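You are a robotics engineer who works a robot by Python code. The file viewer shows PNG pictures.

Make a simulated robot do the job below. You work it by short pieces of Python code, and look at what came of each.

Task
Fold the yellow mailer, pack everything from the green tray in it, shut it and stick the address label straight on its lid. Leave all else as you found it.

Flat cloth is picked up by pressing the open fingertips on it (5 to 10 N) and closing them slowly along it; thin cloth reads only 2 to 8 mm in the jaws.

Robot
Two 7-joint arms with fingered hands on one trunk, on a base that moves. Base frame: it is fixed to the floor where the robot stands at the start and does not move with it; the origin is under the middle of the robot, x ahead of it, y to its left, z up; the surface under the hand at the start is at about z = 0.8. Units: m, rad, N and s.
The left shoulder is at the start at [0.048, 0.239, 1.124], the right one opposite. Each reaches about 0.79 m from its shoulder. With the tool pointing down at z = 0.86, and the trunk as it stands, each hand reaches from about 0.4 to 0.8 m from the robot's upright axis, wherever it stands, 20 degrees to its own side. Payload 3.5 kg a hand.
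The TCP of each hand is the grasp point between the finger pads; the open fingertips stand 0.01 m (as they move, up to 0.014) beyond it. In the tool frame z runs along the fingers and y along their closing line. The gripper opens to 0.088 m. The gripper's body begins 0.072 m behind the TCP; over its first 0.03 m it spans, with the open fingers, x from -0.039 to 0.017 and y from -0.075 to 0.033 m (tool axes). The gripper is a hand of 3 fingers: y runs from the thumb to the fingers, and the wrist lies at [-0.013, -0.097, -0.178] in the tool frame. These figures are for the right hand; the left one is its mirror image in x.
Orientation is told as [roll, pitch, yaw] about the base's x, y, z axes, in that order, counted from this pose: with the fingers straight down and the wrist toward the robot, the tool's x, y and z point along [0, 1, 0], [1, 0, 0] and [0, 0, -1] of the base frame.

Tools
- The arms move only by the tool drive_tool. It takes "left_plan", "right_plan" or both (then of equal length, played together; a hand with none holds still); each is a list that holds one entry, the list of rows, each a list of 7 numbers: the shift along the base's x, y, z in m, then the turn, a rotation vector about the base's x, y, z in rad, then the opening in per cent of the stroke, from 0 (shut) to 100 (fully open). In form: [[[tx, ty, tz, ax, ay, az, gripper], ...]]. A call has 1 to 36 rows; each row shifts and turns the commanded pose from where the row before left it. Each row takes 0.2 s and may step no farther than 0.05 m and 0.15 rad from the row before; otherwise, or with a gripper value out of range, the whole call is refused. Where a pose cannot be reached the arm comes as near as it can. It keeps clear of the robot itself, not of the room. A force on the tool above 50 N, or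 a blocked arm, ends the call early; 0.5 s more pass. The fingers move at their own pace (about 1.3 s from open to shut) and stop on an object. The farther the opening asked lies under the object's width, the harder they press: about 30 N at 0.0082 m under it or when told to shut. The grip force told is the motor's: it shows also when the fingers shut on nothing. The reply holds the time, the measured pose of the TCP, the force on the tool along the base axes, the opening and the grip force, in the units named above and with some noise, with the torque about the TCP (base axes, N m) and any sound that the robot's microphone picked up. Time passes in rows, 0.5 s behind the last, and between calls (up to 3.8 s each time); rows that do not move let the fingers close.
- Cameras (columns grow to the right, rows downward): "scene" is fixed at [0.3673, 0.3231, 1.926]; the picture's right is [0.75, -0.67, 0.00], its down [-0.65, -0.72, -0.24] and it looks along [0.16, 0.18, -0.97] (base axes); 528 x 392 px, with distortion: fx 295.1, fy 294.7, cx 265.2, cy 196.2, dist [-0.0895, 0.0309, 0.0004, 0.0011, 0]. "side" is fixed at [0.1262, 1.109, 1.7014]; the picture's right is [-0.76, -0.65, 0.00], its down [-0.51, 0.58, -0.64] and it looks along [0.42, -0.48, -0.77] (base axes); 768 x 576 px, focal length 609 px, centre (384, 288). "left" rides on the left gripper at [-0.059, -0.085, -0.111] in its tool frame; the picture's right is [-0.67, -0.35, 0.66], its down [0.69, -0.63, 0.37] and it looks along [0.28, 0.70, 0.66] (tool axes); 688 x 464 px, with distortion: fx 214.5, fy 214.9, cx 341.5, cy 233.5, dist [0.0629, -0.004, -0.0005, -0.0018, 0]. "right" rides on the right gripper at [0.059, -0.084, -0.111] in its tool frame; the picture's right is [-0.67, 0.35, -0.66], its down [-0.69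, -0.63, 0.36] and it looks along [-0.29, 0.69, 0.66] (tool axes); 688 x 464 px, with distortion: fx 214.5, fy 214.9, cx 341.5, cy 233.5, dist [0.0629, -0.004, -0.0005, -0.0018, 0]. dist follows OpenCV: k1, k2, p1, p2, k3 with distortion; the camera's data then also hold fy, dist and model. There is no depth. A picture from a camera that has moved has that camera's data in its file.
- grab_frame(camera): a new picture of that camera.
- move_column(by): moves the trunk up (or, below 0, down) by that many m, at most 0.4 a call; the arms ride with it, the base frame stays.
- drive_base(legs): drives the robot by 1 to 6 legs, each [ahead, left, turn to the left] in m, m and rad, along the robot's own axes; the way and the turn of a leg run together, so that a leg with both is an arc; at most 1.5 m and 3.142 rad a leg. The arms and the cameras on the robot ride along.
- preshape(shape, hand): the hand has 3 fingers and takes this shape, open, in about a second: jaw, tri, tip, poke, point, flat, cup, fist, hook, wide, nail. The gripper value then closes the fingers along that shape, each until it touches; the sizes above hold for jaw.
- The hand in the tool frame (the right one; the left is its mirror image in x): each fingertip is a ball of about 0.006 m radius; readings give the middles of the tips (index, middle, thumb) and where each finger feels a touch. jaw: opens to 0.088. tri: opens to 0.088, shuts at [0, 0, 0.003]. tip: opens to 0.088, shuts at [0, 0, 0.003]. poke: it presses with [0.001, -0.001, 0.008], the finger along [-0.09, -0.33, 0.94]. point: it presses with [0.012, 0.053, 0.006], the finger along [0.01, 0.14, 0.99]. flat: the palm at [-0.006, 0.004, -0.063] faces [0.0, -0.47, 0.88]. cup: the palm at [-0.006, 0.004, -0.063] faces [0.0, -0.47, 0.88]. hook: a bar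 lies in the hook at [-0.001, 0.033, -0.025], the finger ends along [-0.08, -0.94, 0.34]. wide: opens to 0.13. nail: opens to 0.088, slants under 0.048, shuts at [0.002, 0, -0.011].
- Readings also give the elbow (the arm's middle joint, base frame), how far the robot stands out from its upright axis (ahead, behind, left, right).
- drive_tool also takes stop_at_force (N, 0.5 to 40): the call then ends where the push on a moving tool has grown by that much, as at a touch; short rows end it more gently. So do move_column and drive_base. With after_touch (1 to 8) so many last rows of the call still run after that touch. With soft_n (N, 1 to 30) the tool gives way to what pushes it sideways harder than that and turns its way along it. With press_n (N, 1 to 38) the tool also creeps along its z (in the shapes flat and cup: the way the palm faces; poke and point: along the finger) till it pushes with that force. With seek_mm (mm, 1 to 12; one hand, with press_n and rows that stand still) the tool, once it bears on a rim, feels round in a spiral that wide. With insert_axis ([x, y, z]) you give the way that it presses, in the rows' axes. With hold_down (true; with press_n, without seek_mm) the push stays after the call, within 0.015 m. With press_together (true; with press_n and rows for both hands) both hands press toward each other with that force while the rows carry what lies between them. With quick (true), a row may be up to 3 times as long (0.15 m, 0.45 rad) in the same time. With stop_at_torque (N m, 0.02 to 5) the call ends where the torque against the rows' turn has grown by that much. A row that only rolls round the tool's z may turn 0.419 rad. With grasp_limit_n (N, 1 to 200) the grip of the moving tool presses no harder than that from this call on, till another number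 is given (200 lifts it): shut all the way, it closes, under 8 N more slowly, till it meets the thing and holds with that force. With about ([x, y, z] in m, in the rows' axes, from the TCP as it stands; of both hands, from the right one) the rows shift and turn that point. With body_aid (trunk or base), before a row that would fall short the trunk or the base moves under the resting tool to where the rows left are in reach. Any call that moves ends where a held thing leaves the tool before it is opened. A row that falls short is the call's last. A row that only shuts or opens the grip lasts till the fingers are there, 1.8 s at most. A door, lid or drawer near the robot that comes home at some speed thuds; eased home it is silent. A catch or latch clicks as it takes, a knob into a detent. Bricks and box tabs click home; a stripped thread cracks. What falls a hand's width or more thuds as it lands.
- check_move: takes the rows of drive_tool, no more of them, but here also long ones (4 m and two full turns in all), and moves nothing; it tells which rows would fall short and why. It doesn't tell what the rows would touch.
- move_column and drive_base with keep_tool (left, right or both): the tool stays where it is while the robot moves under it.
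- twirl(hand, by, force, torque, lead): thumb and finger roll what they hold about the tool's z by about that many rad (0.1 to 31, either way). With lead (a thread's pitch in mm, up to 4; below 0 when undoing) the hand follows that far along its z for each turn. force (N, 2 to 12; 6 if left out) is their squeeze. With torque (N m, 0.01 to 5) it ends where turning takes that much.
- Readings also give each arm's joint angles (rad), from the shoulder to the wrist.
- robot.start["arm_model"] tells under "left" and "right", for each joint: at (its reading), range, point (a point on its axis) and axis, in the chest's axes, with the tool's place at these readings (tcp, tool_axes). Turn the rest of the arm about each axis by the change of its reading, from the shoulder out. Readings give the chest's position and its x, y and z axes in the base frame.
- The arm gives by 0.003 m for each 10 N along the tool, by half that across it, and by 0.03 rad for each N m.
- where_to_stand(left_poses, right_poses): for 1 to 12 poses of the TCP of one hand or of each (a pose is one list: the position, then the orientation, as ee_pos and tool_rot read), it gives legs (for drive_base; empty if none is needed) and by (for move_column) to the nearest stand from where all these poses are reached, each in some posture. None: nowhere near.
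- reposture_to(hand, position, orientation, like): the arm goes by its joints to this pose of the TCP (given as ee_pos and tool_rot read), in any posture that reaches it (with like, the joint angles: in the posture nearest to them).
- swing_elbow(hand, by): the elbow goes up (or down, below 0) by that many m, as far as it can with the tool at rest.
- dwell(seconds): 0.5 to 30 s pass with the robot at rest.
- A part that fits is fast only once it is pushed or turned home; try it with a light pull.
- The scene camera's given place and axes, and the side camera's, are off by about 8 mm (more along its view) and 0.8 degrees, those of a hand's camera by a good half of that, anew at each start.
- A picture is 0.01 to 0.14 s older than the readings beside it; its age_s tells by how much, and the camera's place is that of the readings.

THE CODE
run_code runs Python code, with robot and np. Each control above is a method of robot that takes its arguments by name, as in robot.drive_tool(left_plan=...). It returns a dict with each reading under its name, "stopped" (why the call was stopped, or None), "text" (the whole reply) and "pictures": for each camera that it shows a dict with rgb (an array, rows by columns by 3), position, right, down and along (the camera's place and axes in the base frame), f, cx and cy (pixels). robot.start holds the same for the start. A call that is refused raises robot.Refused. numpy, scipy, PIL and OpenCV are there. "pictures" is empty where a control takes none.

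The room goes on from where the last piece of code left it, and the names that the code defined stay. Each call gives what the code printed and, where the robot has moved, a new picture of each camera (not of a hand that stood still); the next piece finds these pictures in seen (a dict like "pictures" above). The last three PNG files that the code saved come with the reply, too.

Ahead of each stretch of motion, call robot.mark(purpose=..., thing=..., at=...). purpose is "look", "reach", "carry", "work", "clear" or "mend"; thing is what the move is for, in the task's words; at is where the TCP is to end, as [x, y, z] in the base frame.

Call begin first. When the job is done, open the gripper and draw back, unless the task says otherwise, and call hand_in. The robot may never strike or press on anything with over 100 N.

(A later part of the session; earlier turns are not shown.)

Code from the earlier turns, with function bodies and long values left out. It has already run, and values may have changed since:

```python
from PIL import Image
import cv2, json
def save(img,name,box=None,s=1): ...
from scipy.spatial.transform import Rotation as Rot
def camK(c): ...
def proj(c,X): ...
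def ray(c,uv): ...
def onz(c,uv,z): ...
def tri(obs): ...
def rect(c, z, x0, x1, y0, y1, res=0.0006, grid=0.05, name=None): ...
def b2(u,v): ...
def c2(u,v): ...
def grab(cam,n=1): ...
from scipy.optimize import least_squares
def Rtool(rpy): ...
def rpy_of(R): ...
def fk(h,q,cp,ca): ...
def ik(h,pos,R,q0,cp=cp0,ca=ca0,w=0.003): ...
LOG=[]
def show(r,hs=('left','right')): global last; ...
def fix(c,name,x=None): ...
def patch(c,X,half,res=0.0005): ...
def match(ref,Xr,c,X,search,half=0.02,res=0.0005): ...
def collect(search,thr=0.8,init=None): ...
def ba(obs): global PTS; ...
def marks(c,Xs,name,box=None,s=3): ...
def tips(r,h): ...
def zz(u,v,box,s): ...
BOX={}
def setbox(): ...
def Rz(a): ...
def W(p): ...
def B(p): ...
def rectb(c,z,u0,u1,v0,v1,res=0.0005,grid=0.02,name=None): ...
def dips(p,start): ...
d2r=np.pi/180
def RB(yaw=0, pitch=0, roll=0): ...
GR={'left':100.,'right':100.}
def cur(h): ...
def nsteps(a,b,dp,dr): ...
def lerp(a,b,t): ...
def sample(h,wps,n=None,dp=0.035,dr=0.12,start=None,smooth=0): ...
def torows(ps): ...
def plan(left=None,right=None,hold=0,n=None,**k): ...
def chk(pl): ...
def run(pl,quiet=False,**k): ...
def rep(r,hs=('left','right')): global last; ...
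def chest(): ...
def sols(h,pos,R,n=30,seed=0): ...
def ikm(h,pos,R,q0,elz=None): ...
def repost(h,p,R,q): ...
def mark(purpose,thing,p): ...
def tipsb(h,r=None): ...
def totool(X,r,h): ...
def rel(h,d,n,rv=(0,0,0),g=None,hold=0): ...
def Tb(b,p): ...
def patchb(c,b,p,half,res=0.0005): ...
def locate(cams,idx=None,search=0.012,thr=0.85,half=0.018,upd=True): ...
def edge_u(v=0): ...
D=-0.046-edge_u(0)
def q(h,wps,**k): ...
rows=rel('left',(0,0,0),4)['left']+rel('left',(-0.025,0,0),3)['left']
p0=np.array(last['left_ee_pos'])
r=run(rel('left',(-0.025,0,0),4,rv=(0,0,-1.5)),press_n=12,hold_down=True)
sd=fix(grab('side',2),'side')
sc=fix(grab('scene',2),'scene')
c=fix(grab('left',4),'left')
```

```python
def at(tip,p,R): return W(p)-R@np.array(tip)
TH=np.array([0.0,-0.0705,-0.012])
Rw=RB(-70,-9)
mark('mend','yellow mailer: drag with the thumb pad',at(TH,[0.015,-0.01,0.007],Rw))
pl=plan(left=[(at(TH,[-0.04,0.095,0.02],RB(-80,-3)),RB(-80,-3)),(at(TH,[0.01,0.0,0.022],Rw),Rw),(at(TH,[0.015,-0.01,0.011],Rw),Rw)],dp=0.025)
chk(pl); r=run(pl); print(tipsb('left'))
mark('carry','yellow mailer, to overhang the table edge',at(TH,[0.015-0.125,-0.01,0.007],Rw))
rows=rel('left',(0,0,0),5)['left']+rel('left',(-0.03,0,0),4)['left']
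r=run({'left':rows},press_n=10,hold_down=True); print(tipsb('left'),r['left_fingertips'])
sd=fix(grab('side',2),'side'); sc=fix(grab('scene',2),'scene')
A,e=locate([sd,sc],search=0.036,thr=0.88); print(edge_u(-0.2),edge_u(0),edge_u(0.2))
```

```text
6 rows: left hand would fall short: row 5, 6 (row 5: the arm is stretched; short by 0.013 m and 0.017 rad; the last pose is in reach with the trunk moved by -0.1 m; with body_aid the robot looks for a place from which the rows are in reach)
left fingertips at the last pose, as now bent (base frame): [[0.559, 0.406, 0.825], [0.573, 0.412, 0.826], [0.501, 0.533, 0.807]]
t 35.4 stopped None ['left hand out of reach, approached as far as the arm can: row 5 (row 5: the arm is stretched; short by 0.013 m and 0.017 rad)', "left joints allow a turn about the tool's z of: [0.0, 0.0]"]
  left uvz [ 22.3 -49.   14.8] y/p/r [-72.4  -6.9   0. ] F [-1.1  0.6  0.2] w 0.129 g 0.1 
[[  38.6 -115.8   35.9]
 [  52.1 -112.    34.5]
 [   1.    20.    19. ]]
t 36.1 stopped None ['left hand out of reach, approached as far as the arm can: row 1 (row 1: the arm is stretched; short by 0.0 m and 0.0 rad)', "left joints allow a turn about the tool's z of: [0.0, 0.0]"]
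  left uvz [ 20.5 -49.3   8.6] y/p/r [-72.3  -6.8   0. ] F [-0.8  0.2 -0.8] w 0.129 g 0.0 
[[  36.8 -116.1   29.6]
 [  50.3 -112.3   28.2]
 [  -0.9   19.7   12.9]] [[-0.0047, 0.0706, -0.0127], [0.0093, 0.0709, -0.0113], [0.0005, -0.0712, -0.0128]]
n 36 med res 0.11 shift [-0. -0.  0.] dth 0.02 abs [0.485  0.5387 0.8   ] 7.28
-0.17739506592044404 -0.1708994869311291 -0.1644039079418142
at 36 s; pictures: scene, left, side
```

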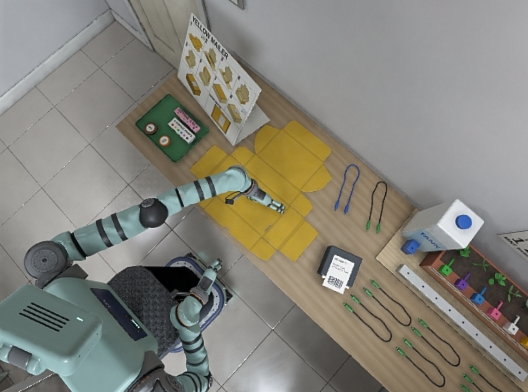

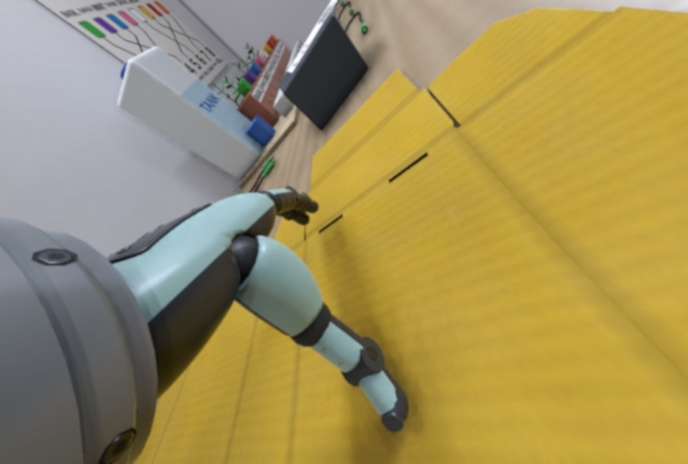

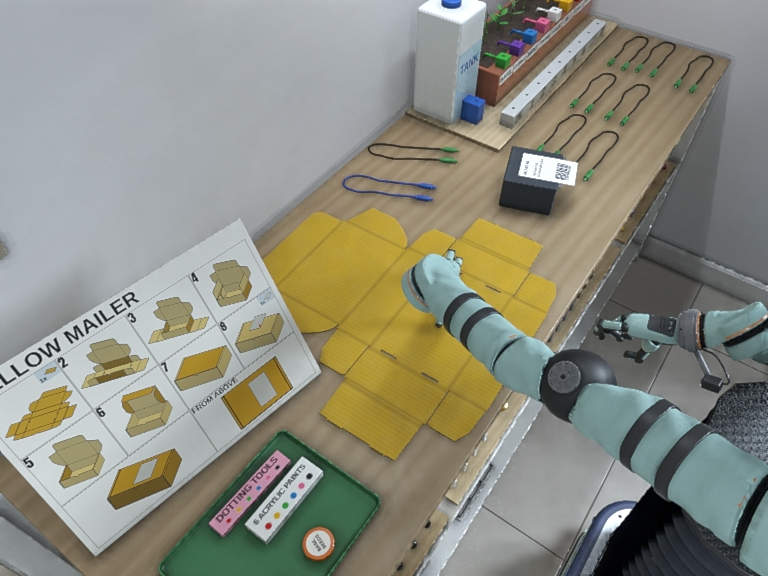

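```python
def ok(pl):
    n=len(next(iter(pl.values()))); m=int(np.ceil(n/36))
    if m>1:
        pl={h:[[*np.sum([x[:3] for x in r[i:i+m]],0),*np.prod([Rot.from_rotvec(x[3:6]) for x in r[i:i+m]][::-1]).as_rotvec(),r[i][6]] for i in range(0,n,m)] for h,r in pl.items()}
    r=robot.check_move(**{h+'_plan':[[list(map(float,x)) for x in v]] for h,v in pl.items()})
    if 'every row is in reach' not in r['text']: print(n,'rows:',r['text']); return False
    return True
def go(pl,**k):
    assert ok(pl),'out of reach'
    return run(pl,**k)
Rw=RB(-66,-8)
pl=plan(left=[(at(TH,[-0.022,0.005,0.011],Rw),Rw)],dp=0.02)
r=go(pl)
rows=rel('left',(0,0,0),5)['left']+rel('left',(-0.03,0,0),4)['left']
r=go({'left':rows},press_n=10,hold_down=True); print(tipsb('left'),r['left_fingertips'])
sd=fix(grab('side',2),'side'); sc=fix(grab('scene',2),'scene')
A,e=locate([sd,sc],search=0.036,thr=0.88); print(edge_u(-0.2),edge_u(0),edge_u(0.2))
```

```text
t 36.9 stopped None ["left joints allow a turn about the tool's z of: [0.175, -0.175]"]
  left uvz [  5.9 -59.3   9.9] y/p/r [-66.3  -8.   -0.1] F [ 0.5 -0.3 -0.2] w 0.129 g 0.1 
t 39.2 stopped None ["left joints allow a turn about the tool's z of: [0.349, -1.92]"]
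  left uvz [-21.4 -60.5   1.9] y/p/r [-66.5  -6.9   0.3] F [ 5.4  0.2 10.6] w 0.129 g 0.2 [('left_touch', [None, None, [0.0014, -0.072, -0.0096]])]
[[   1.5 -125.4   22.9]
 [  14.5 -120.2   21.7]
 [ -49.4    6.2    6.1]] [[-0.0047, 0.0706, -0.0127], [0.0093, 0.0709, -0.0113], [0.0009, -0.0713, -0.0128]]
n 36 med res 0.24 shift [-14.8  -0.    0. ] dth 0.22 abs [0.4703 0.5367 0.8   ] 7.5
-0.1633560960721484 -0.15610913310042196 -0.14886217012869551
at 39 s; pictures: scene, left, side
```

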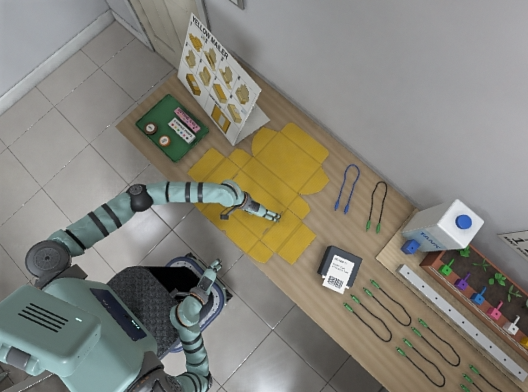

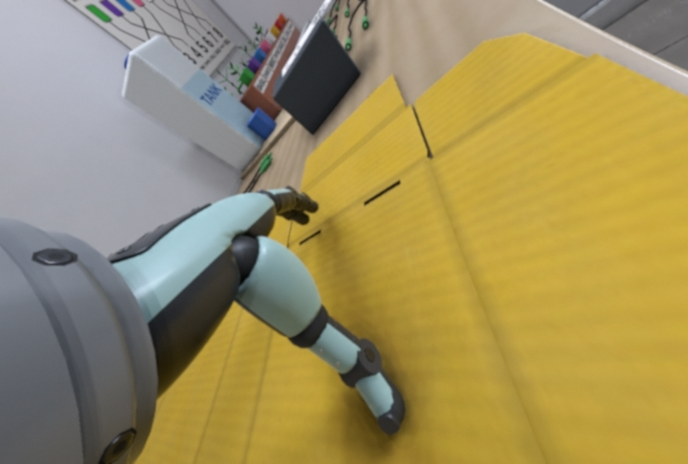

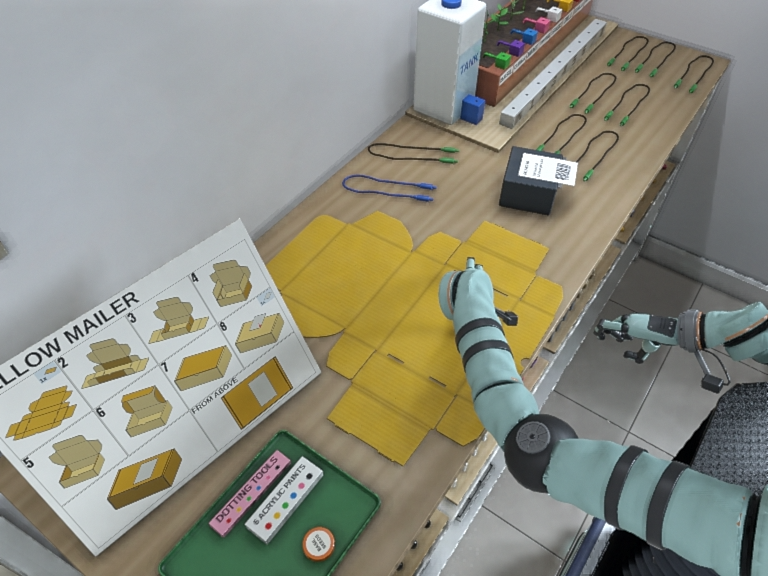

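```python
p0=np.array(last['left_ee_pos'])
r=go(rel('left',(-0.04,0,0),6),press_n=15,hold_down=True); print(tipsb('left'),np.array(r['left_ee_pos'])-p0)
BOX['c']=BOX['c']-0.025*Rz(BOX['th'])[:,0]
sd=fix(grab('side',2),'side'); sc=fix(grab('scene',2),'scene')
A,e=locate([sd,sc],search=0.03,thr=0.88); print(edge_u(-0.2),edge_u(0),edge_u(0.2)); print(tipsb('left'))
```

```text
t 40.9 stopped None ["left joints allow a turn about the tool's z of: [0.873, -2.269]"]
  left uvz [-46.3 -59.9   0.6] y/p/r [-66.9  -6.3   0.3] F [ 6.7  0.6 16.6] w 0.129 g 0.1 [('left_touch', [None, None, [0.0012, -0.0715, -0.0096]])]
[[ -23.8 -125.1   20.9]
 [ -10.7 -120.    19.7]
 [ -73.8    6.4    6.1]] [-0.0393 -0.0046 -0.0013]
n 32 med res 0.28 shift [ 5.9 -0.7  0. ] dth 0.05 abs [0.4515 0.5336 0.8   ] 7.54
-0.14447234425354533 -0.13706409702023187 -0.1296558497869184
[[  -4.8 -124.4   20.9]
 [   8.3 -119.3   19.7]
 [ -54.7    7.1    6.1]]
at 41 s; pictures: scene, left, side
```

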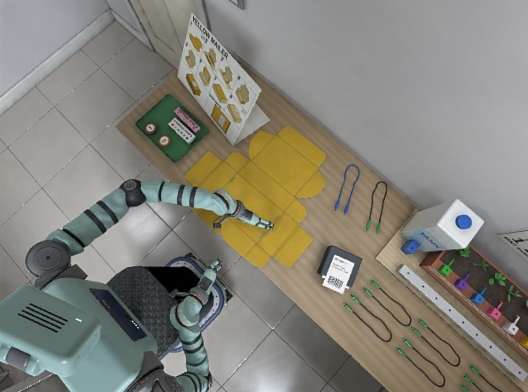

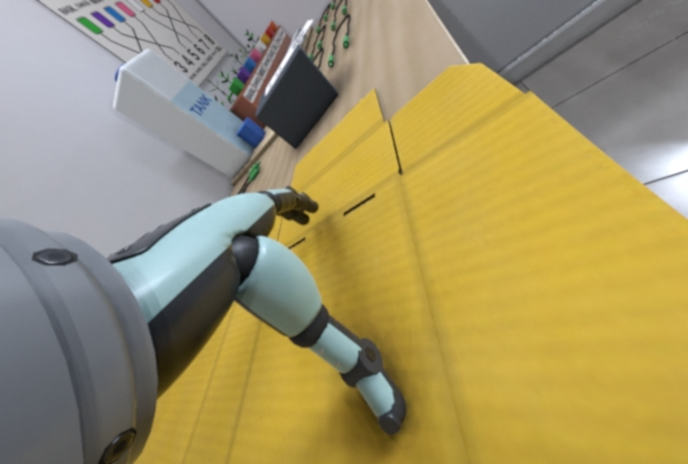

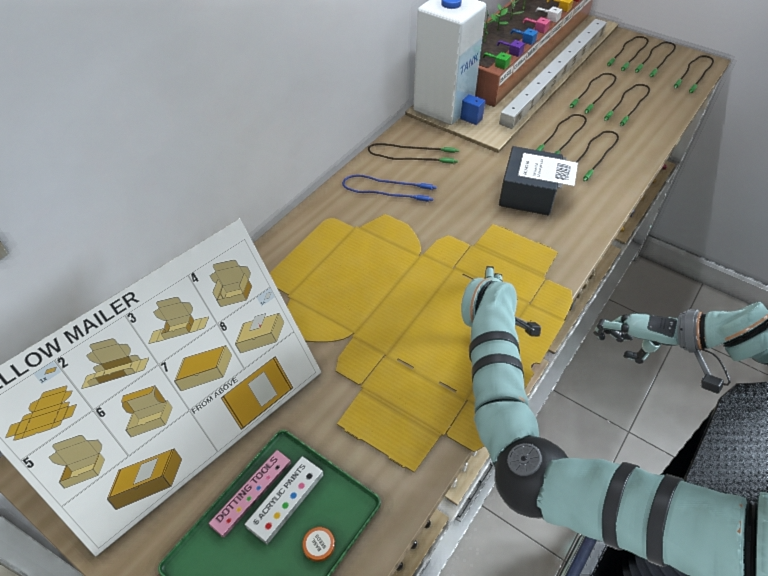

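```python
r=go(rel('left',(-0.026,0,0),4),press_n=15)
BOX['c']=BOX['c']-0.012*Rz(BOX['th'])[:,0]
sd=fix(grab('side',2),'side'); sc=fix(grab('scene',2),'scene')
A,e=locate([sd,sc],search=0.02,thr=0.88); print(edge_u(-0.2),edge_u(0),edge_u(0.2)); print(tipsb('left'))
mark('reach','base of the yellow mailer',W([0.003,0.045,0.01]))
p=B(last['left_ee_pos'])
pl=plan(left=[(W(p+[0.005,0.005,0.018]),None,95),(W([0.003,0.045,0.03]),RB(-85,0),62),(W([0.003,0.045,0.02]),RB(-85,0),60)],dp=0.025,smooth=1,hold=1)
r=go(pl); print(tipsb('left'),r['left_fingertips'])
```

```text
t 42.2 stopped None ["left joints allow a turn about the tool's z of: [1.047, -2.094]"]
  left uvz [-52.8 -62.4   0.5] y/p/r [-67.   -6.4   0.3] F [ 6.5  0.2 16.8] w 0.129 g 0.1 [('left_touch', [None, None, [-0.0004, -0.0718, -0.0105]])]
n 32 med res 0.24 shift [-2.6 -0.1  0. ] dth 0.79 abs [0.437  0.5316 0.8   ] 8.34
-0.13267850365738404 -0.12249368782088249 -0.11230887198438096
[[ -17.4 -127.3   20.9]
 [  -4.3 -122.4   19.6]
 [ -66.4    4.7    7.1]]
t 44.7 stopped None ["left joints allow a turn about the tool's z of: [0.524, -2.618]"]
  left uvz [ 1.6 44.7 12. ] y/p/r [-84.5  -1.5  -0.2] F [0.5 0.2 0.3] w 0.0771 g 0.1 [('left_touch', [None, None, [0.0004, -0.0454, 0.0071]])]
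[[ 0.6 -0.3 10.3]
 [14.7  1.1 10.2]
 [-2.6 91.2  8.5]] [[-0.0053, 0.0447, 0.0029], [0.0088, 0.0446, 0.003], [0.0003, -0.0467, 0.0022]]
at 45 s; pictures: scene, left, side
```

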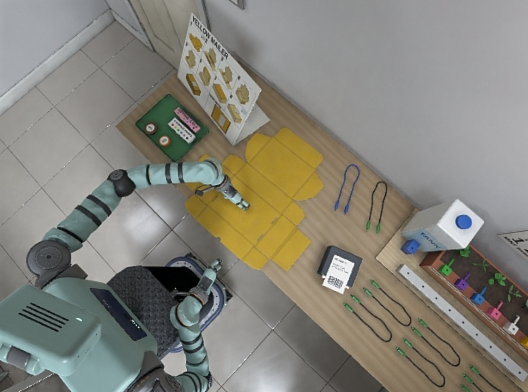

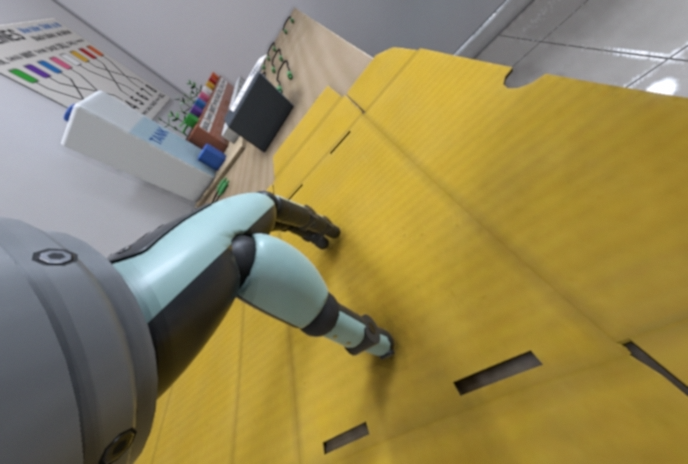

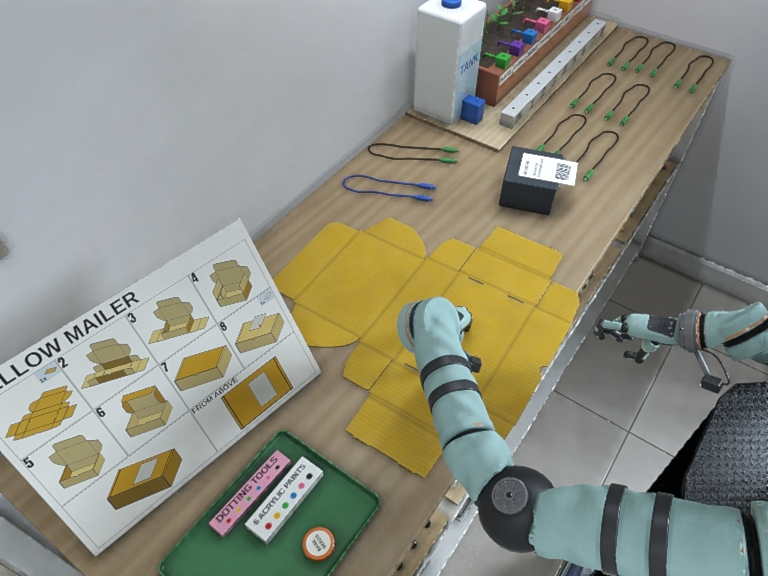

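```python
def cur(h):
    p=np.array(last[h+'_ee_pos'],float);R=Rtool(last[h+'_tool_rot']);F=np.array(last[h+'_contact_force'],float);T=np.array(last[h+'_wrist_torque'],float)
    if np.linalg.norm(F)>2.5:
        f=F@R; p=p-R@(f*np.array([0.00015,0.00015,0.0003])); R=Rot.from_rotvec(-0.025*T).as_matrix()@R
    return p,R,GR[h]
mark('work','hold the base of the yellow mailer down',W([0.002,0.045,0.011]))
r=go(rel('left',(0,0,0),3,rv=(-1.2,0,0)),press_n=10,hold_down=True); print(tipsb('left'))
sd=fix(grab('side',2),'side'); sc=fix(grab('scene',2),'scene')
A,e=locate([sd,sc],search=0.01,thr=0.88)
NT=np.array([0.001,-0.0273,-0.0114]); NI=np.array([0.0016,0.0254,-0.0107])
Ra=RB(8,-24)
mark('reach','front wall of the yellow mailer',at(NT,[-0.143,-0.075,-0.009],Ra))
pl=plan(right=[(at(NT,[-0.185,-0.075,0.012],Ra),Ra),(at(NT,[-0.168,-0.075,-0.009],Ra),Ra),(at(NT,[-0.143,-0.075,-0.009],Ra),Ra)],dp=0.014)
r=go(pl); print(tipsb('right'))
c=fix(grab('right',2),'right');marks(c,tips(last,'right'),'a.png',(200,170,440,400),4)
```

```text
t 45.8 stopped None ["left joints allow a turn about the tool's z of: [0.524, -2.618]"]
  left uvz [ 2.  43.4 11.1] y/p/r [-84.2  -2.2  -0.2] F [-0.5 -1.4  9.4] w 0.0783 g 0.0 [('left_touch', [None, None, [-0.0016, -0.0482, 0.0073]])]
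[[ 1.3 -1.7  9.9]
 [15.3 -0.2  9.8]
 [-2.3 90.8  7.9]]
n 31 med res 0.24 shift [0.2 0.4 0. ] dth -0.06 abs [0.4371 0.532  0.8   ] 8.27
t 48.9 stopped None ["right joints allow a turn about the tool's z of: [0.698, -6.283]"]
  right uvz [-112.7  -73.8   -9.2] y/p/r [  7.9 -23.8   0. ] F [-1.1  0.4  0. ] w 0.0424 g 0.2 
[[ -94.2  -69.6   10.9]
 [-129.9  -83.2   25.6]
 [-142.   -76.5   -9.4]]
at 49 s; pictures: scene, right, side, a.png
```

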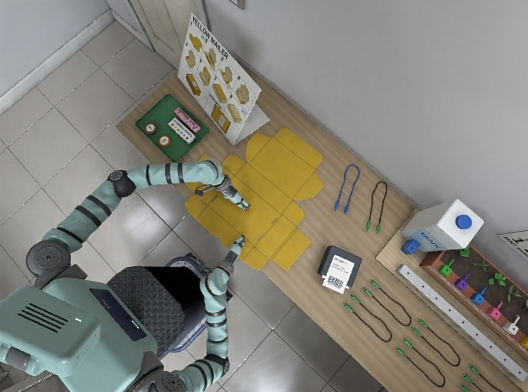

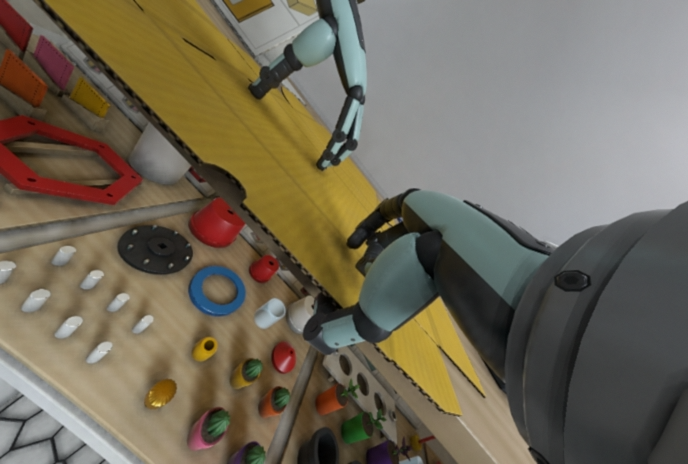

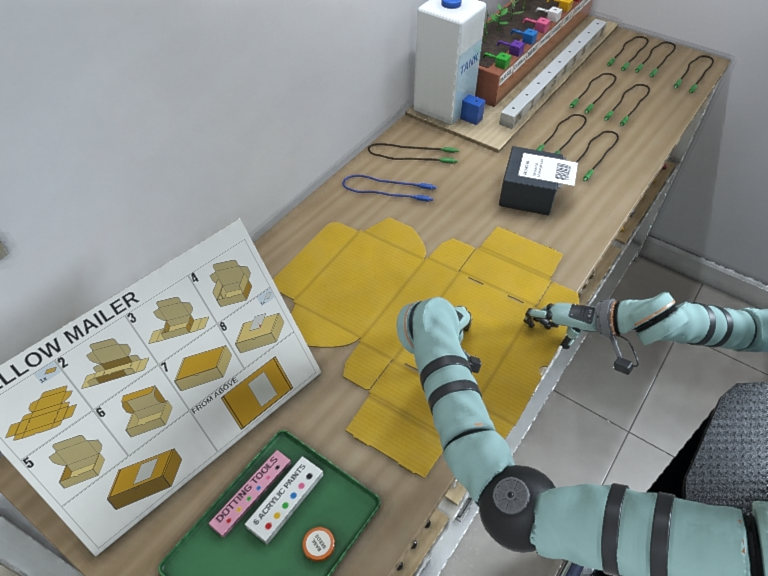

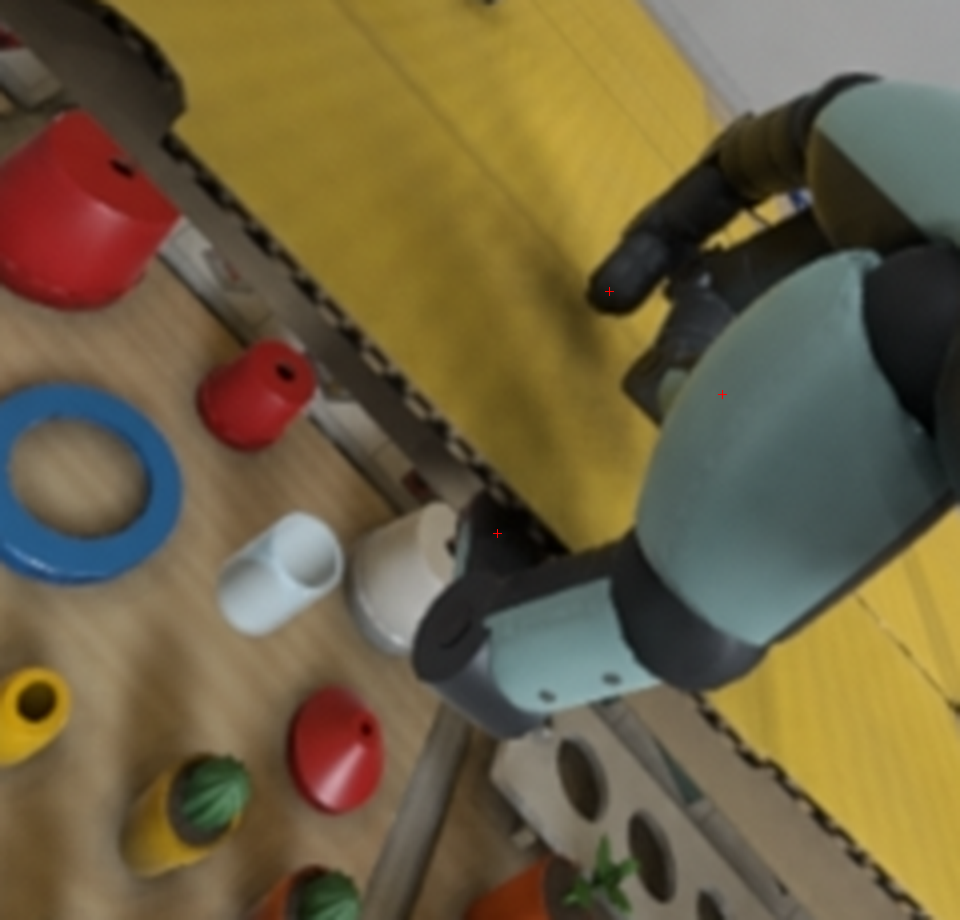

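```python
def frontpt(th,rho,off,v):
    a=th*d2r; return [-0.080-rho*np.cos(a)-off*np.sin(a), v, 0.0005+rho*np.sin(a)-off*np.cos(a)]
wps=[]
for th in np.linspace(7,110,14):
    R=RB(8,-24+26*th/110); wps.append((at(NT,frontpt(th,0.0615,0.0078,-0.076),R),R))
mark('work','front wall of the yellow mailer',wps[-1][0])
r=go(plan(right=wps,dp=0.009,hold=3)); print(tipsb('right')); rep(r,['left']); print(r['right_wrist_torque'])
```

```text
t 52.6 stopped None ["right joints allow a turn about the tool's z of: [1.047, -2.269]"]
  right uvz [-41.  -73.3  48.6] y/p/r [ 8.3  1.6 -0.1] F [-2.9 -0.3 -1.8] w 0.0423 g 0.0 [('right_touch', [None, None, [0.0036, -0.0223, -0.0125]])]
[[-15.8 -68.   58.6]
 [-41.6 -80.3  87.9]
 [-68.  -73.   61.7]]
t 52.6 stopped None ["right joints allow a turn about the tool's z of: [1.047, -2.269]"]
  left uvz [ 2.3 43.9 12.3] y/p/r [-84.6  -2.5   0.2] F [ 4.3 -1.   9.7] w 0.0788 g 0.1 [('left_touch', [None, None, [-0.0017, -0.0483, 0.0069]])]
[0.01, -0.06, 0.05]
at 53 s; pictures: scene, right, side
```

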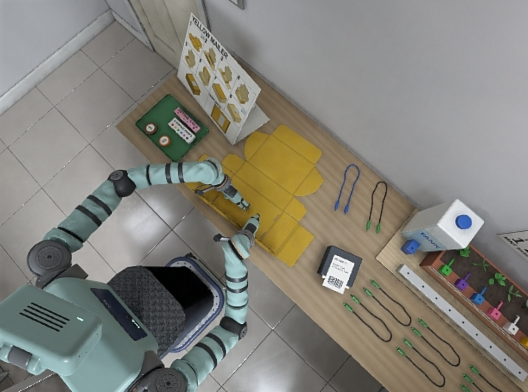

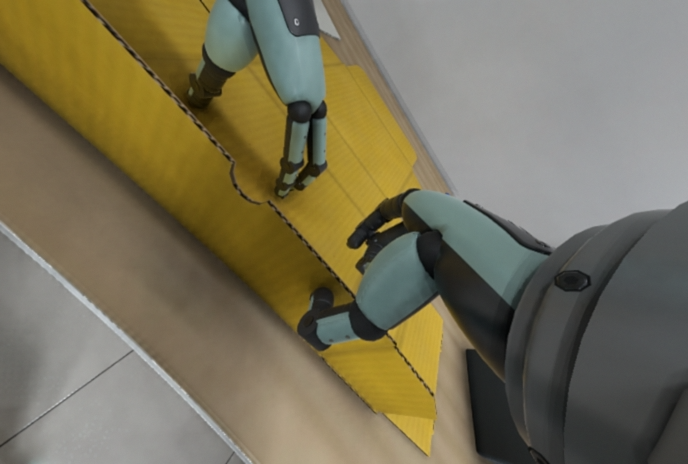

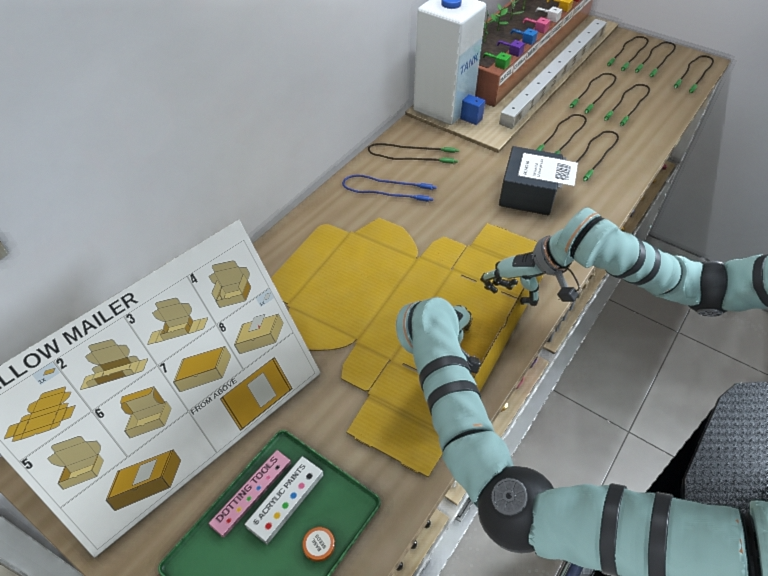

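```python
def mir(P): return [(u,-v) for u,v in P]
PAN={}  # name: parent, hinge point(u,v), axis, polygon, index of hinge edge (last->first)
notch=[(-152.5,10),(-146,8),(-142.5,0),(-146,-8),(-152.5,-10)]
PAN['base']=(None,None,None,[(-80,123),(78.5,123),(78.5,-123),(-80,-123)])
PAN['front']=('base',(-80,0),(0,1,0),[(-80,120),(-152.5,120)]+notch+[(-152.5,-120),(-80,-120)])
PAN['back']=('base',(78.5,0),(0,-1,0),[(78.5,120),(151,120),(151,-120),(78.5,-120)])
PAN['lid']=('back',(151,0),(0,-1,0),[(151,112),(306,112),(306,-112),(151,-112)])
PAN['tuck']=('lid',(306,0),(0,-1,0),[(306,107.5),(352,107.5),(366,101),(374,85),(374,-85),(366,-101),(352,-107.5),(306,-107.5)])
for s,sg in (('L',1),('R',-1)):
    m=(lambda P:P) if sg>0 else mir
    PAN['fe'+s]=('front',(0,120*sg),(sg,0,0),m([(-83,120),(-83,192),(-87,196),(-135.5,196),(-147,172),(-151,120)]))
    PAN['be'+s]=('back',(0,120*sg),(sg,0,0),m([(83,120),(83,192),(87,196),(134,196),(146,172),(149.5,120)]))
    PAN['du'+s]=('lid',(0,112*sg),(sg,0,0),m([(155,112),(157,125),(165,138),(176,149),(200,166),(221,176),(278,176),(299,112)]))
    PAN['o'+s]=('base',(0,123*sg),(sg,0,0),m([(-81,123),(-81,196),(80,196),(80,123)]))
    PAN['s'+s]=('o'+s,(0,196*sg),(sg,0,0),m([(-77,196),(-77,203),(76,203),(76,196)]))
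    PAN['i'+s]=('s'+s,(0,203*sg),(sg,0,0),m([(-77,203),(-73.5,274.5),(73,274.5),(76,203)]))
ANG={k:0. for k in PAN if k!='base'}
POSE={'tilt':0.,'side':0.,'z':0.0017}
def frames(ang=None,pose=None):
    ang=ang or ANG; pose=pose or POSE
    F={'base':(Rot.from_euler('xy',[pose['side'],-pose['tilt']],degrees=True).as_matrix(),np.array([0,0,pose['z']]))}
    for k,(par,hp,ax,_) in PAN.items():
        if par is None: continue
        Rp,tp=F[par]; h=np.array([hp[0],hp[1],0])/1000; R=Rot.from_rotvec(np.array(ax)*ang[k]*d2r).as_matrix()
        F[k]=(Rp@R,Rp@(h-R@h)+tp)
    return F
def ppt(k,u,v,n=0,ang=None,F=None):
    R,t=(F or frames(ang))[k]; return R@np.array([u,v,n])/1000+t
def polys(F): return {k:np.c_[np.array(PAN[k][3])/1000,np.zeros(len(PAN[k][3]))]@F[k][0].T+F[k][1] for k in PAN}
from matplotlib.path import Path as MPath
def visible(c,X,own,F):
    p=B(c['position']); vis=np.ones(len(X),bool)
    for k in PAN:
        R,t=F[k]; a=(p-t)@R; b=(X-t)@R
        den=(a[2]-b[:,2]); s=np.where(np.abs(den)>1e-9,a[2]/np.where(np.abs(den)>1e-9,den,1),2)
        hit=a[:2]+(b[:,:2]-a[:2])*s[:,None]
        L=np.linalg.norm(b-a,axis=1)
        m=(s>0)&((1-s)*L>0.003)&MPath(np.array(PAN[k][3])/1000).contains_points(hit)&(own!=k)
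        vis&=~m
    return vis
SAMP=[]
for k,(par,hp,ax,P) in PAN.items():
    P=np.array(P,float); n=len(P)
    for i in range(n):
        a,b=P[i],P[(i+1)%n]; L=np.linalg.norm(b-a)
        if L<9: continue
        crease=(k=='base') or i==n-1 or (k in('back','lid','oL','oR','sL','sR') and i==1) or (k in('back','lid') and i in(0,2)) or (k=='front' and i in (0,n-2))
        if crease and k!='base' and i!=n-1: continue
        if k=='base': continue
        for t in (np.arange(int(L/7)+1)+0.5)/(int(L/7)+1): SAMP.append((k,*(a+(b-a)*t),*((b-a)/L),crease))
SK=np.array([s[0] for s in SAMP]); SP=np.array([[s[1],s[2],0] for s in SAMP])/1000; SD=np.array([[s[3],s[4],0] for s in SAMP]); SC=np.array([s[5] for s in SAMP])
def samp3(F,dd=0):
    X=np.zeros_like(SP)
    for k in PAN:
        m=SK==k; X[m]=(SP[m]+dd*SD[m])@F[k][0].T+F[k][1]
    return X
def overlay(c,name=None,box=None,s=2,extra=None):
    F=frames(); X=samp3(F); vis=visible(c,X,SK,F); uv=proj(c,W(X))
    H,Wd=c['rgb'].shape[:2]
    if box=='auto':
        g=uv[vis&(uv[:,0]>-1e3)]; lo=np.clip(g.min(0)-25,0,[Wd,H]).astype(int); hi=np.clip(g.max(0)+25,0,[Wd,H]).astype(int); box=(*lo,*hi); s=min(1000/(hi[0]-lo[0]),900/(hi[1]-lo[1]))
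    box=box or (0,0,Wd,H)
    im=np.array(Image.fromarray(c['rgb']).crop(box).resize((int((box[2]-box[0])*s),int((box[3]-box[1])*s)),Image.LANCZOS))
    for p,cr in zip((uv[vis]+0.5-np.array(box[:2]))*s-0.5,SC[vis]):
        if abs(p).max()<5000: cv2.circle(im,(int(round(p[0])),int(round(p[1]))),1,(0,0,255) if cr else (255,0,0),-1)
    if extra is not None:
        for p in (proj(c,extra)+0.5-np.array(box[:2]))*s-0.5:
            if abs(p).max()<5000: cv2.drawMarker(im,(int(p[0]),int(p[1])),(0,255,0),cv2.MARKER_CROSS,9,1)
    if name: Image.fromarray(im).save(name)
    return im
from scipy.ndimage import map_coordinates as mapc
def yel(rgb):
    f=rgb.astype(np.float32)+1; return (np.minimum(f[...,0],f[...,1]*1.25)-f[...,2])/(f.max(2))
def fit(cams,keys,rads=(0.012,0.008,0.005,0.003,0.003),pose=('x','y','th'),verbose=True):
    data=[]
    for c in cams:
        y=cv2.GaussianBlur(yel(c['rgb']),(0,0),0.7); g=np.log(cv2.GaussianBlur(c['rgb'].astype(np.float32).mean(2),(0,0),0.7)+8)
        data.append((y,g))
    names=list(pose)+list(keys)
    def getx(): return np.array([{'x':BOX['c'][0]*1000,'y':BOX['c'][1]*1000,'th':BOX['th']/d2r,'z':POSE['z']*1000}.get(n,POSE.get(n,ANG.get(n))) for n in names],float)
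    def setx(x):
        c=BOX['c'].copy()
        for n,v in zip(names,x):
            if n=='x': c[0]=v/1000
            elif n=='y': c[1]=v/1000
            elif n=='th': BOX['th']=v*d2r
            elif n=='z': POSE['z']=v/1000
            elif n in POSE: POSE[n]=v
            else: ANG[n]=v
        BOX['c']=c
    xi=getx()
    for rad in rads:
        F=frames(); X=samp3(F); X2=samp3(F,0.001); M=[]
        for c,(y,g) in zip(cams,data):
            uv=proj(c,W(X)); t=proj(c,W(X2))-uv; tn=np.linalg.norm(t,axis=1)+1e-9; nrm=np.c_[-t[:,1],t[:,0]]/tn[:,None]
            H,Wd=y.shape; vis=visible(c,X,SK,F)&(uv[:,0]>3)&(uv[:,0]<Wd-4)&(uv[:,1]>3)&(uv[:,1]<H-4)
            dist=np.linalg.norm(W(X)-c['position'],axis=1); ppm=c['f']/dist
            idx=[];tg=[];nn=[];ww=[]
            for i in np.where(vis)[0]:
                Rr=max(2.0,min(rad*ppm[i],30)); o=np.arange(-Rr-2,Rr+2.01,0.5); tt=t[i]/tn[i]
                pts=uv[i]+o[:,None,None]*nrm[i]+np.array([-1.5,0,1.5])[None,:,None]*tt
                py=mapc(y,[pts[...,1],pts[...,0]],order=1,mode='nearest').mean(1); pg=mapc(g,[pts[...,1],pts[...,0]],order=1,mode='nearest').mean(1)
                dy=np.abs(py[4:]-py[:-4]); dg=np.abs(pg[4:]-pg[:-4]); ymax=np.maximum(py[4:],py[:-4]); ymin=np.minimum(py[4:],py[:-4]); oo=o[2:-2]
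                dark=np.maximum(0,np.minimum(pg[4:],pg[:-4])-pg[2:-2])
                sc_=(dy*1.5+dg*0.7+dark*3)*(ymax>0.5)*np.exp(-0.5*(oo/(Rr*0.9))**2)
                j=sc_.argmax()
                if sc_[j]>(0.05 if SC[i] else 0.12) and 0<j<len(oo)-1: idx.append(i);tg.append(uv[i]+oo[j]*nrm[i]);nn.append(nrm[i]);ww.append(1/np.hypot(1000/ppm[i]*0.5,0.9)*1000/ppm[i])
            M.append((c,np.array(idx,int),np.array(tg).reshape(-1,2),np.array(nn).reshape(-1,2),np.array(ww)))
        x0=getx()
        def f(x):
            setx(x); Xw=W(samp3(frames()))
            return np.concatenate([((proj(c,Xw[i])-tg)*nn).sum(1)*w for c,i,tg,nn,w in M if len(i)]+[(x-x0)*0.05])
        s=least_squares(f,x0,loss='cauchy',f_scale=max(1.0,rad*250),max_nfev=12); setx(s.x)
    if verbose:
        J=s.jac; sd_=np.sqrt(np.diag(np.linalg.inv(J.T@J)))
        print('fit n',[len(m[1]) for m in M],'med',np.median(np.abs(s.fun)).round(2),' '.join('%s=%.1f(%+.1f,±%.1f)'%(n,v,v-v0,e) for n,v,v0,e in zip(names,s.x,xi,sd_)))
def cams(names=('side','scene','left','right'),n=2): return [fix(grab(k,n),k) for k in names]
def views(C,which=(0,2,3)):
    for nm,i in zip('abc',which): overlay(C[i],nm+'.png','auto')
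ANG['front']=106
C=cams(); fit(C,['front']); fit(C,['front','feL','feR','back','lid'],rads=(0.004,0.003)); views(C); print(edge_u(0),tipsb('right'),tipsb('left'))
```

```text
Traceback (most recent call last):
  File "code34", line 31, in <module>
    from matplotlib.path import Path as MPath
ModuleNotFoundError: No module named 'matplotlib'
at 53 s; pictures: none, as the robot has not moved
```

```python
import linecache,os
class MPath:
    def __init__(s,P): s.P=np.array(P)
    def contains_points(s,Q):
        ins=np.zeros(len(Q),bool); P=s.P
        for i in range(len(P)):
            a,b=P[i],P[i-1]
            if a[1]==b[1]: continue
            ins^=((a[1]>Q[:,1])!=(b[1]>Q[:,1]))&(Q[:,0]<(b[0]-a[0])*(Q[:,1]-a[1])/(b[1]-a[1])+a[0])
        return ins
src=linecache.getlines('code34'); print(len(src))
if src:
    k=[i for i,l in enumerate(src) if 'matplotlib' in l][0]; exec(''.join(src[k+1:]),globals())
```

```text
122
fit n [531, 587, 134, 298] med 0.71 x=445.9(+8.8,±0.1) y=533.1(+1.1,±0.1) th=10.9(+2.6,±0.0) front=96.6(-9.4,±0.2)
fit n [531, 586, 136, 292] med 0.68 x=445.7(-0.2,±0.1) y=533.1(+0.0,±0.1) th=10.9(+0.1,±0.0) front=96.6(+0.0,±0.2) feL=-2.8(-2.8,±0.9) feR=-0.4(-0.4,±0.2) back=1.0(+1.0,±0.2) lid=-1.1(-1.1,±0.3)
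-0.13171545690596076 [[-27.5 -66.6  58.6]
 [-53.9 -77.8  87.9]
 [-80.  -69.2  61.7]] [[-7.4 -0.7 11.4]
 [ 7.1  0.3 10.8]
 [-5.4 89.1  6.3]]
at 53 s; pictures: a.png, b.png, c.png
```

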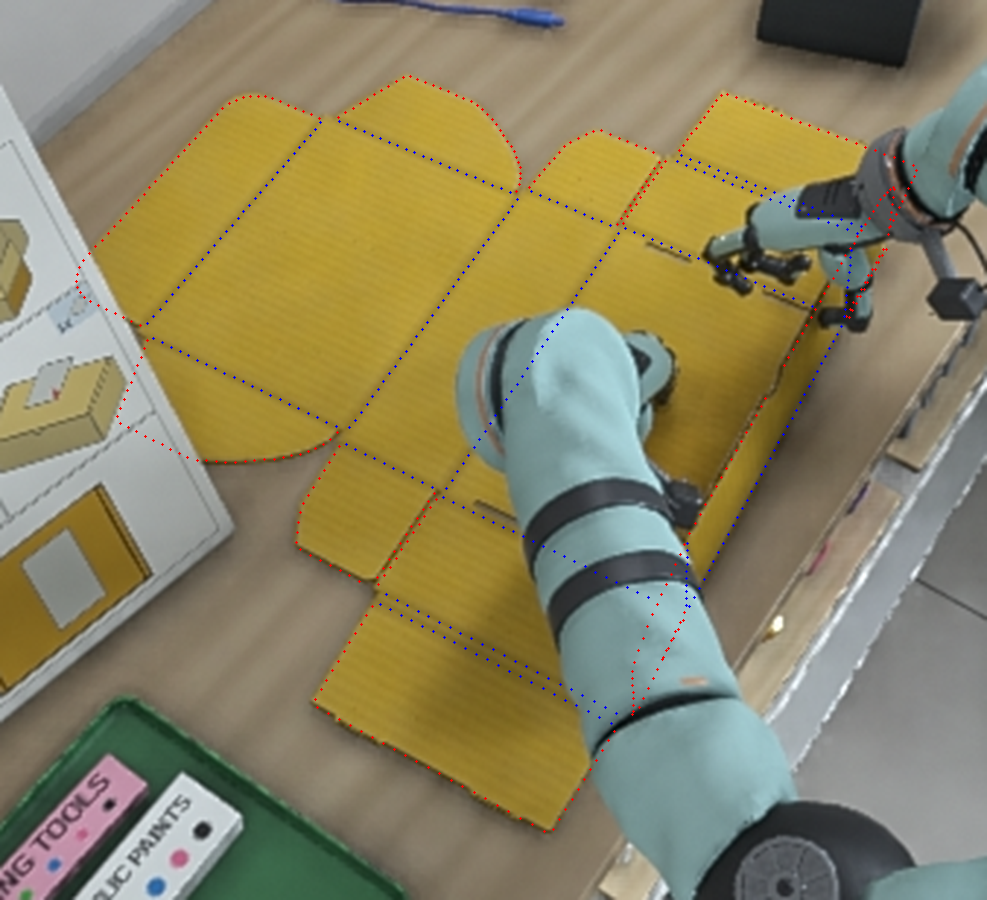

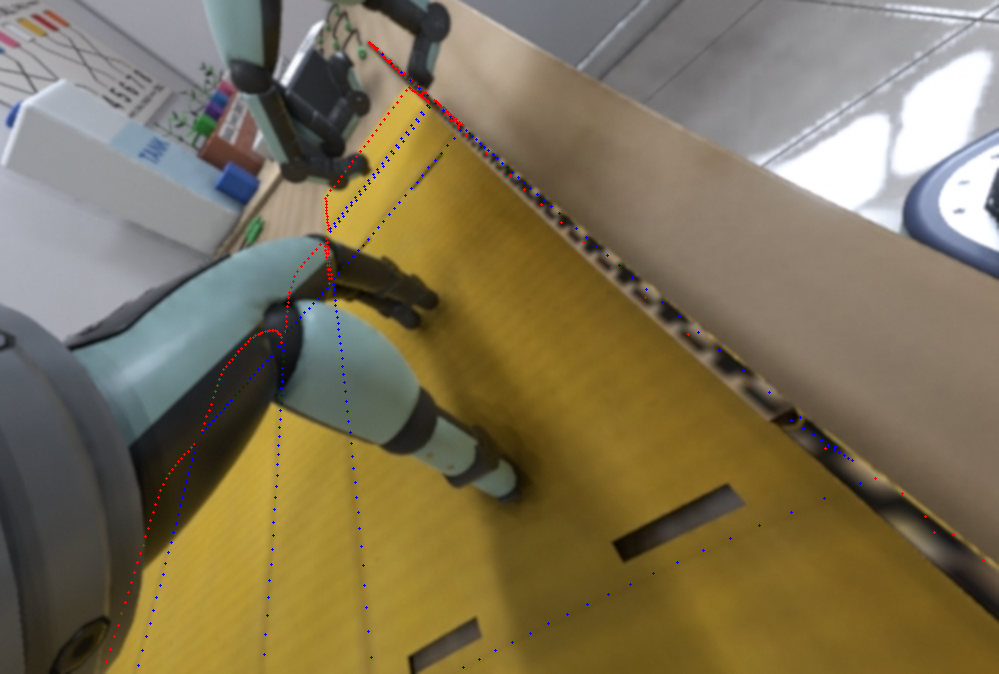

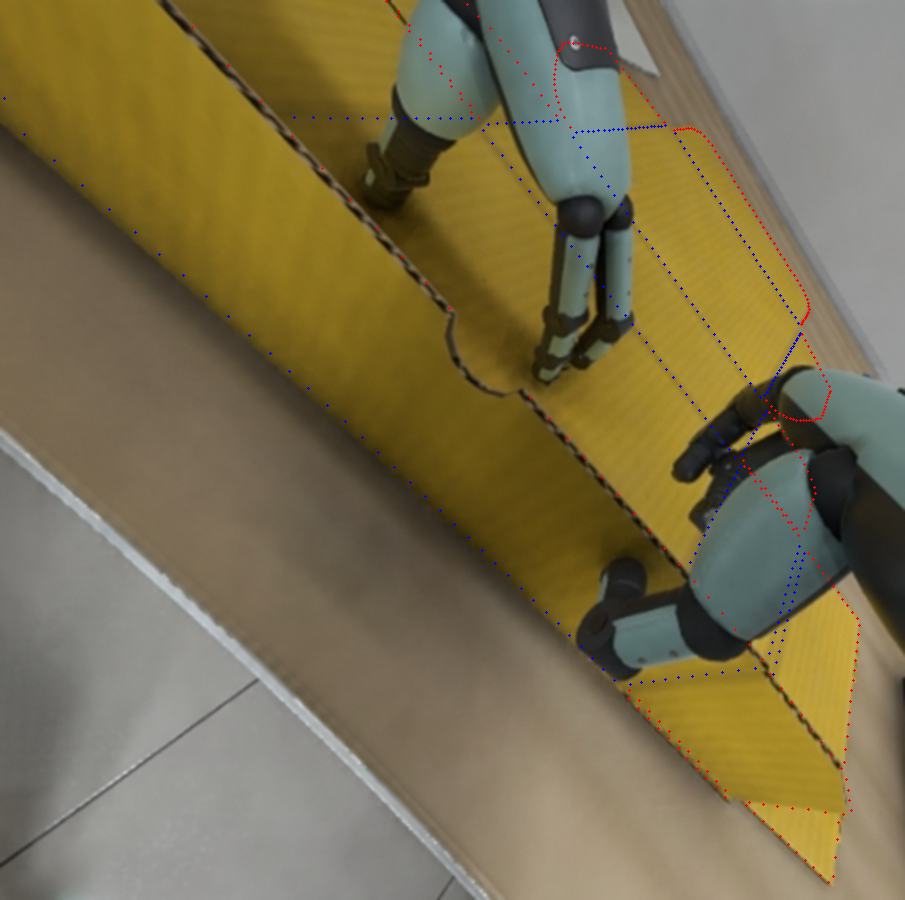

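```python
mark('work','hold the base of the yellow mailer down',last['left_ee_pos'])
r=go(rel('left',(0,0,0),3,rv=(3.2,0,0),hold=2),press_n=20,hold_down=True); print(tipsb('left'),r['left_wrist_torque'])
wps=[]
for th in (104,111,118):
    R=RB(6,2+(th-97)*0.25); wps.append((at(NT,frontpt(th,0.061,0.0072,-0.069),R),R))
mark('work','front wall of the yellow mailer',wps[-1][0])
r=go(plan(right=wps,dp=0.008,hold=3)); print(tipsb('right')); rep(r,['left'])
ANG['front']=116; C=cams(); fit(C,['front'])
wps=[]
for th in (108,98,88,80):
    R=RB(6,2+(th-97)*0.25); wps.append((at(NT,frontpt(th,0.061,0.0072,-0.069),R),R))
r=go(plan(right=wps,dp=0.012,hold=2)); print(tipsb('right'))
ANG['front']=92; C=cams(); fit(C,['front'],rads=(0.02,0.012,0.008,0.005,0.003)); views(C)
```

```text
t 54.2 stopped None ["left joints allow a turn about the tool's z of: [0.524, -1.745]"]
  left uvz [-3.6 43.4 11.8] y/p/r [-86.7  -0.9   0.6] F [ 0.5  3.  20. ] w 0.0772 g 0.1 [('left_touch', [None, [0.0076, 0.0475, 0.0081], [-0.003, -0.047, 0.0083]])]
[[-6.3 -1.5  9.5]
 [ 8.3 -1.4  9.8]
 [-9.8 88.9  7.5]] [-0.54, -0.26, 0.08]
t 55.7 stopped None ["right joints allow a turn about the tool's z of: [1.396, -1.745]"]
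  right uvz [-33.2 -67.7  44.9] y/p/r [6.2 6.9 0. ] F [-3.2 -0.3 -0.3] w 0.0423 g 0.1 [('right_touch', [None, None, [0.0016, -0.0243, -0.005]])]
[[ -7.  -63.2  52.5]
 [-30.5 -74.3  84.1]
 [-59.  -66.5  60.3]]
t 55.7 stopped None ["right joints allow a turn about the tool's z of: [1.396, -1.745]"]
  left uvz [-3.8 43.5 11.9] y/p/r [-86.4  -1.1   0.5] F [ 0.9  1.3 19.1] w 0.0768 g 0.0 [('left_touch', [None, [0.0079, 0.0468, 0.01], [-0.0014, -0.0489, 0.0077]])]
fit n [534, 575, 179, 278] med 0.68 x=445.6(-0.0,±0.1) y=533.0(-0.2,±0.1) th=11.0(+0.1,±0.0) front=117.0(+1.0,±0.2)
t 58.1 stopped None ["right joints allow a turn about the tool's z of: [1.047, -5.061]"]
  right uvz [-68.3 -67.6  47.1] y/p/r [ 5.4 -1.8  0.2] F [-2.2  0.1  0.4] w 0.0423 g 0.0 [('right_touch', [None, None, [0.0041, -0.0218, -0.0128]])]
[[-43.5 -63.6  58.6]
 [-71.6 -75.   86.2]
 [-96.2 -66.2  58.4]]
fit n [547, 596, 187, 314] med 0.65 x=446.1(+0.4,±0.1) y=533.1(+0.2,±0.1) th=10.9(-0.1,±0.0) front=80.8(-11.2,±0.1)
at 58 s; pictures: scene, right, side, a.png, b.png, c.png
```

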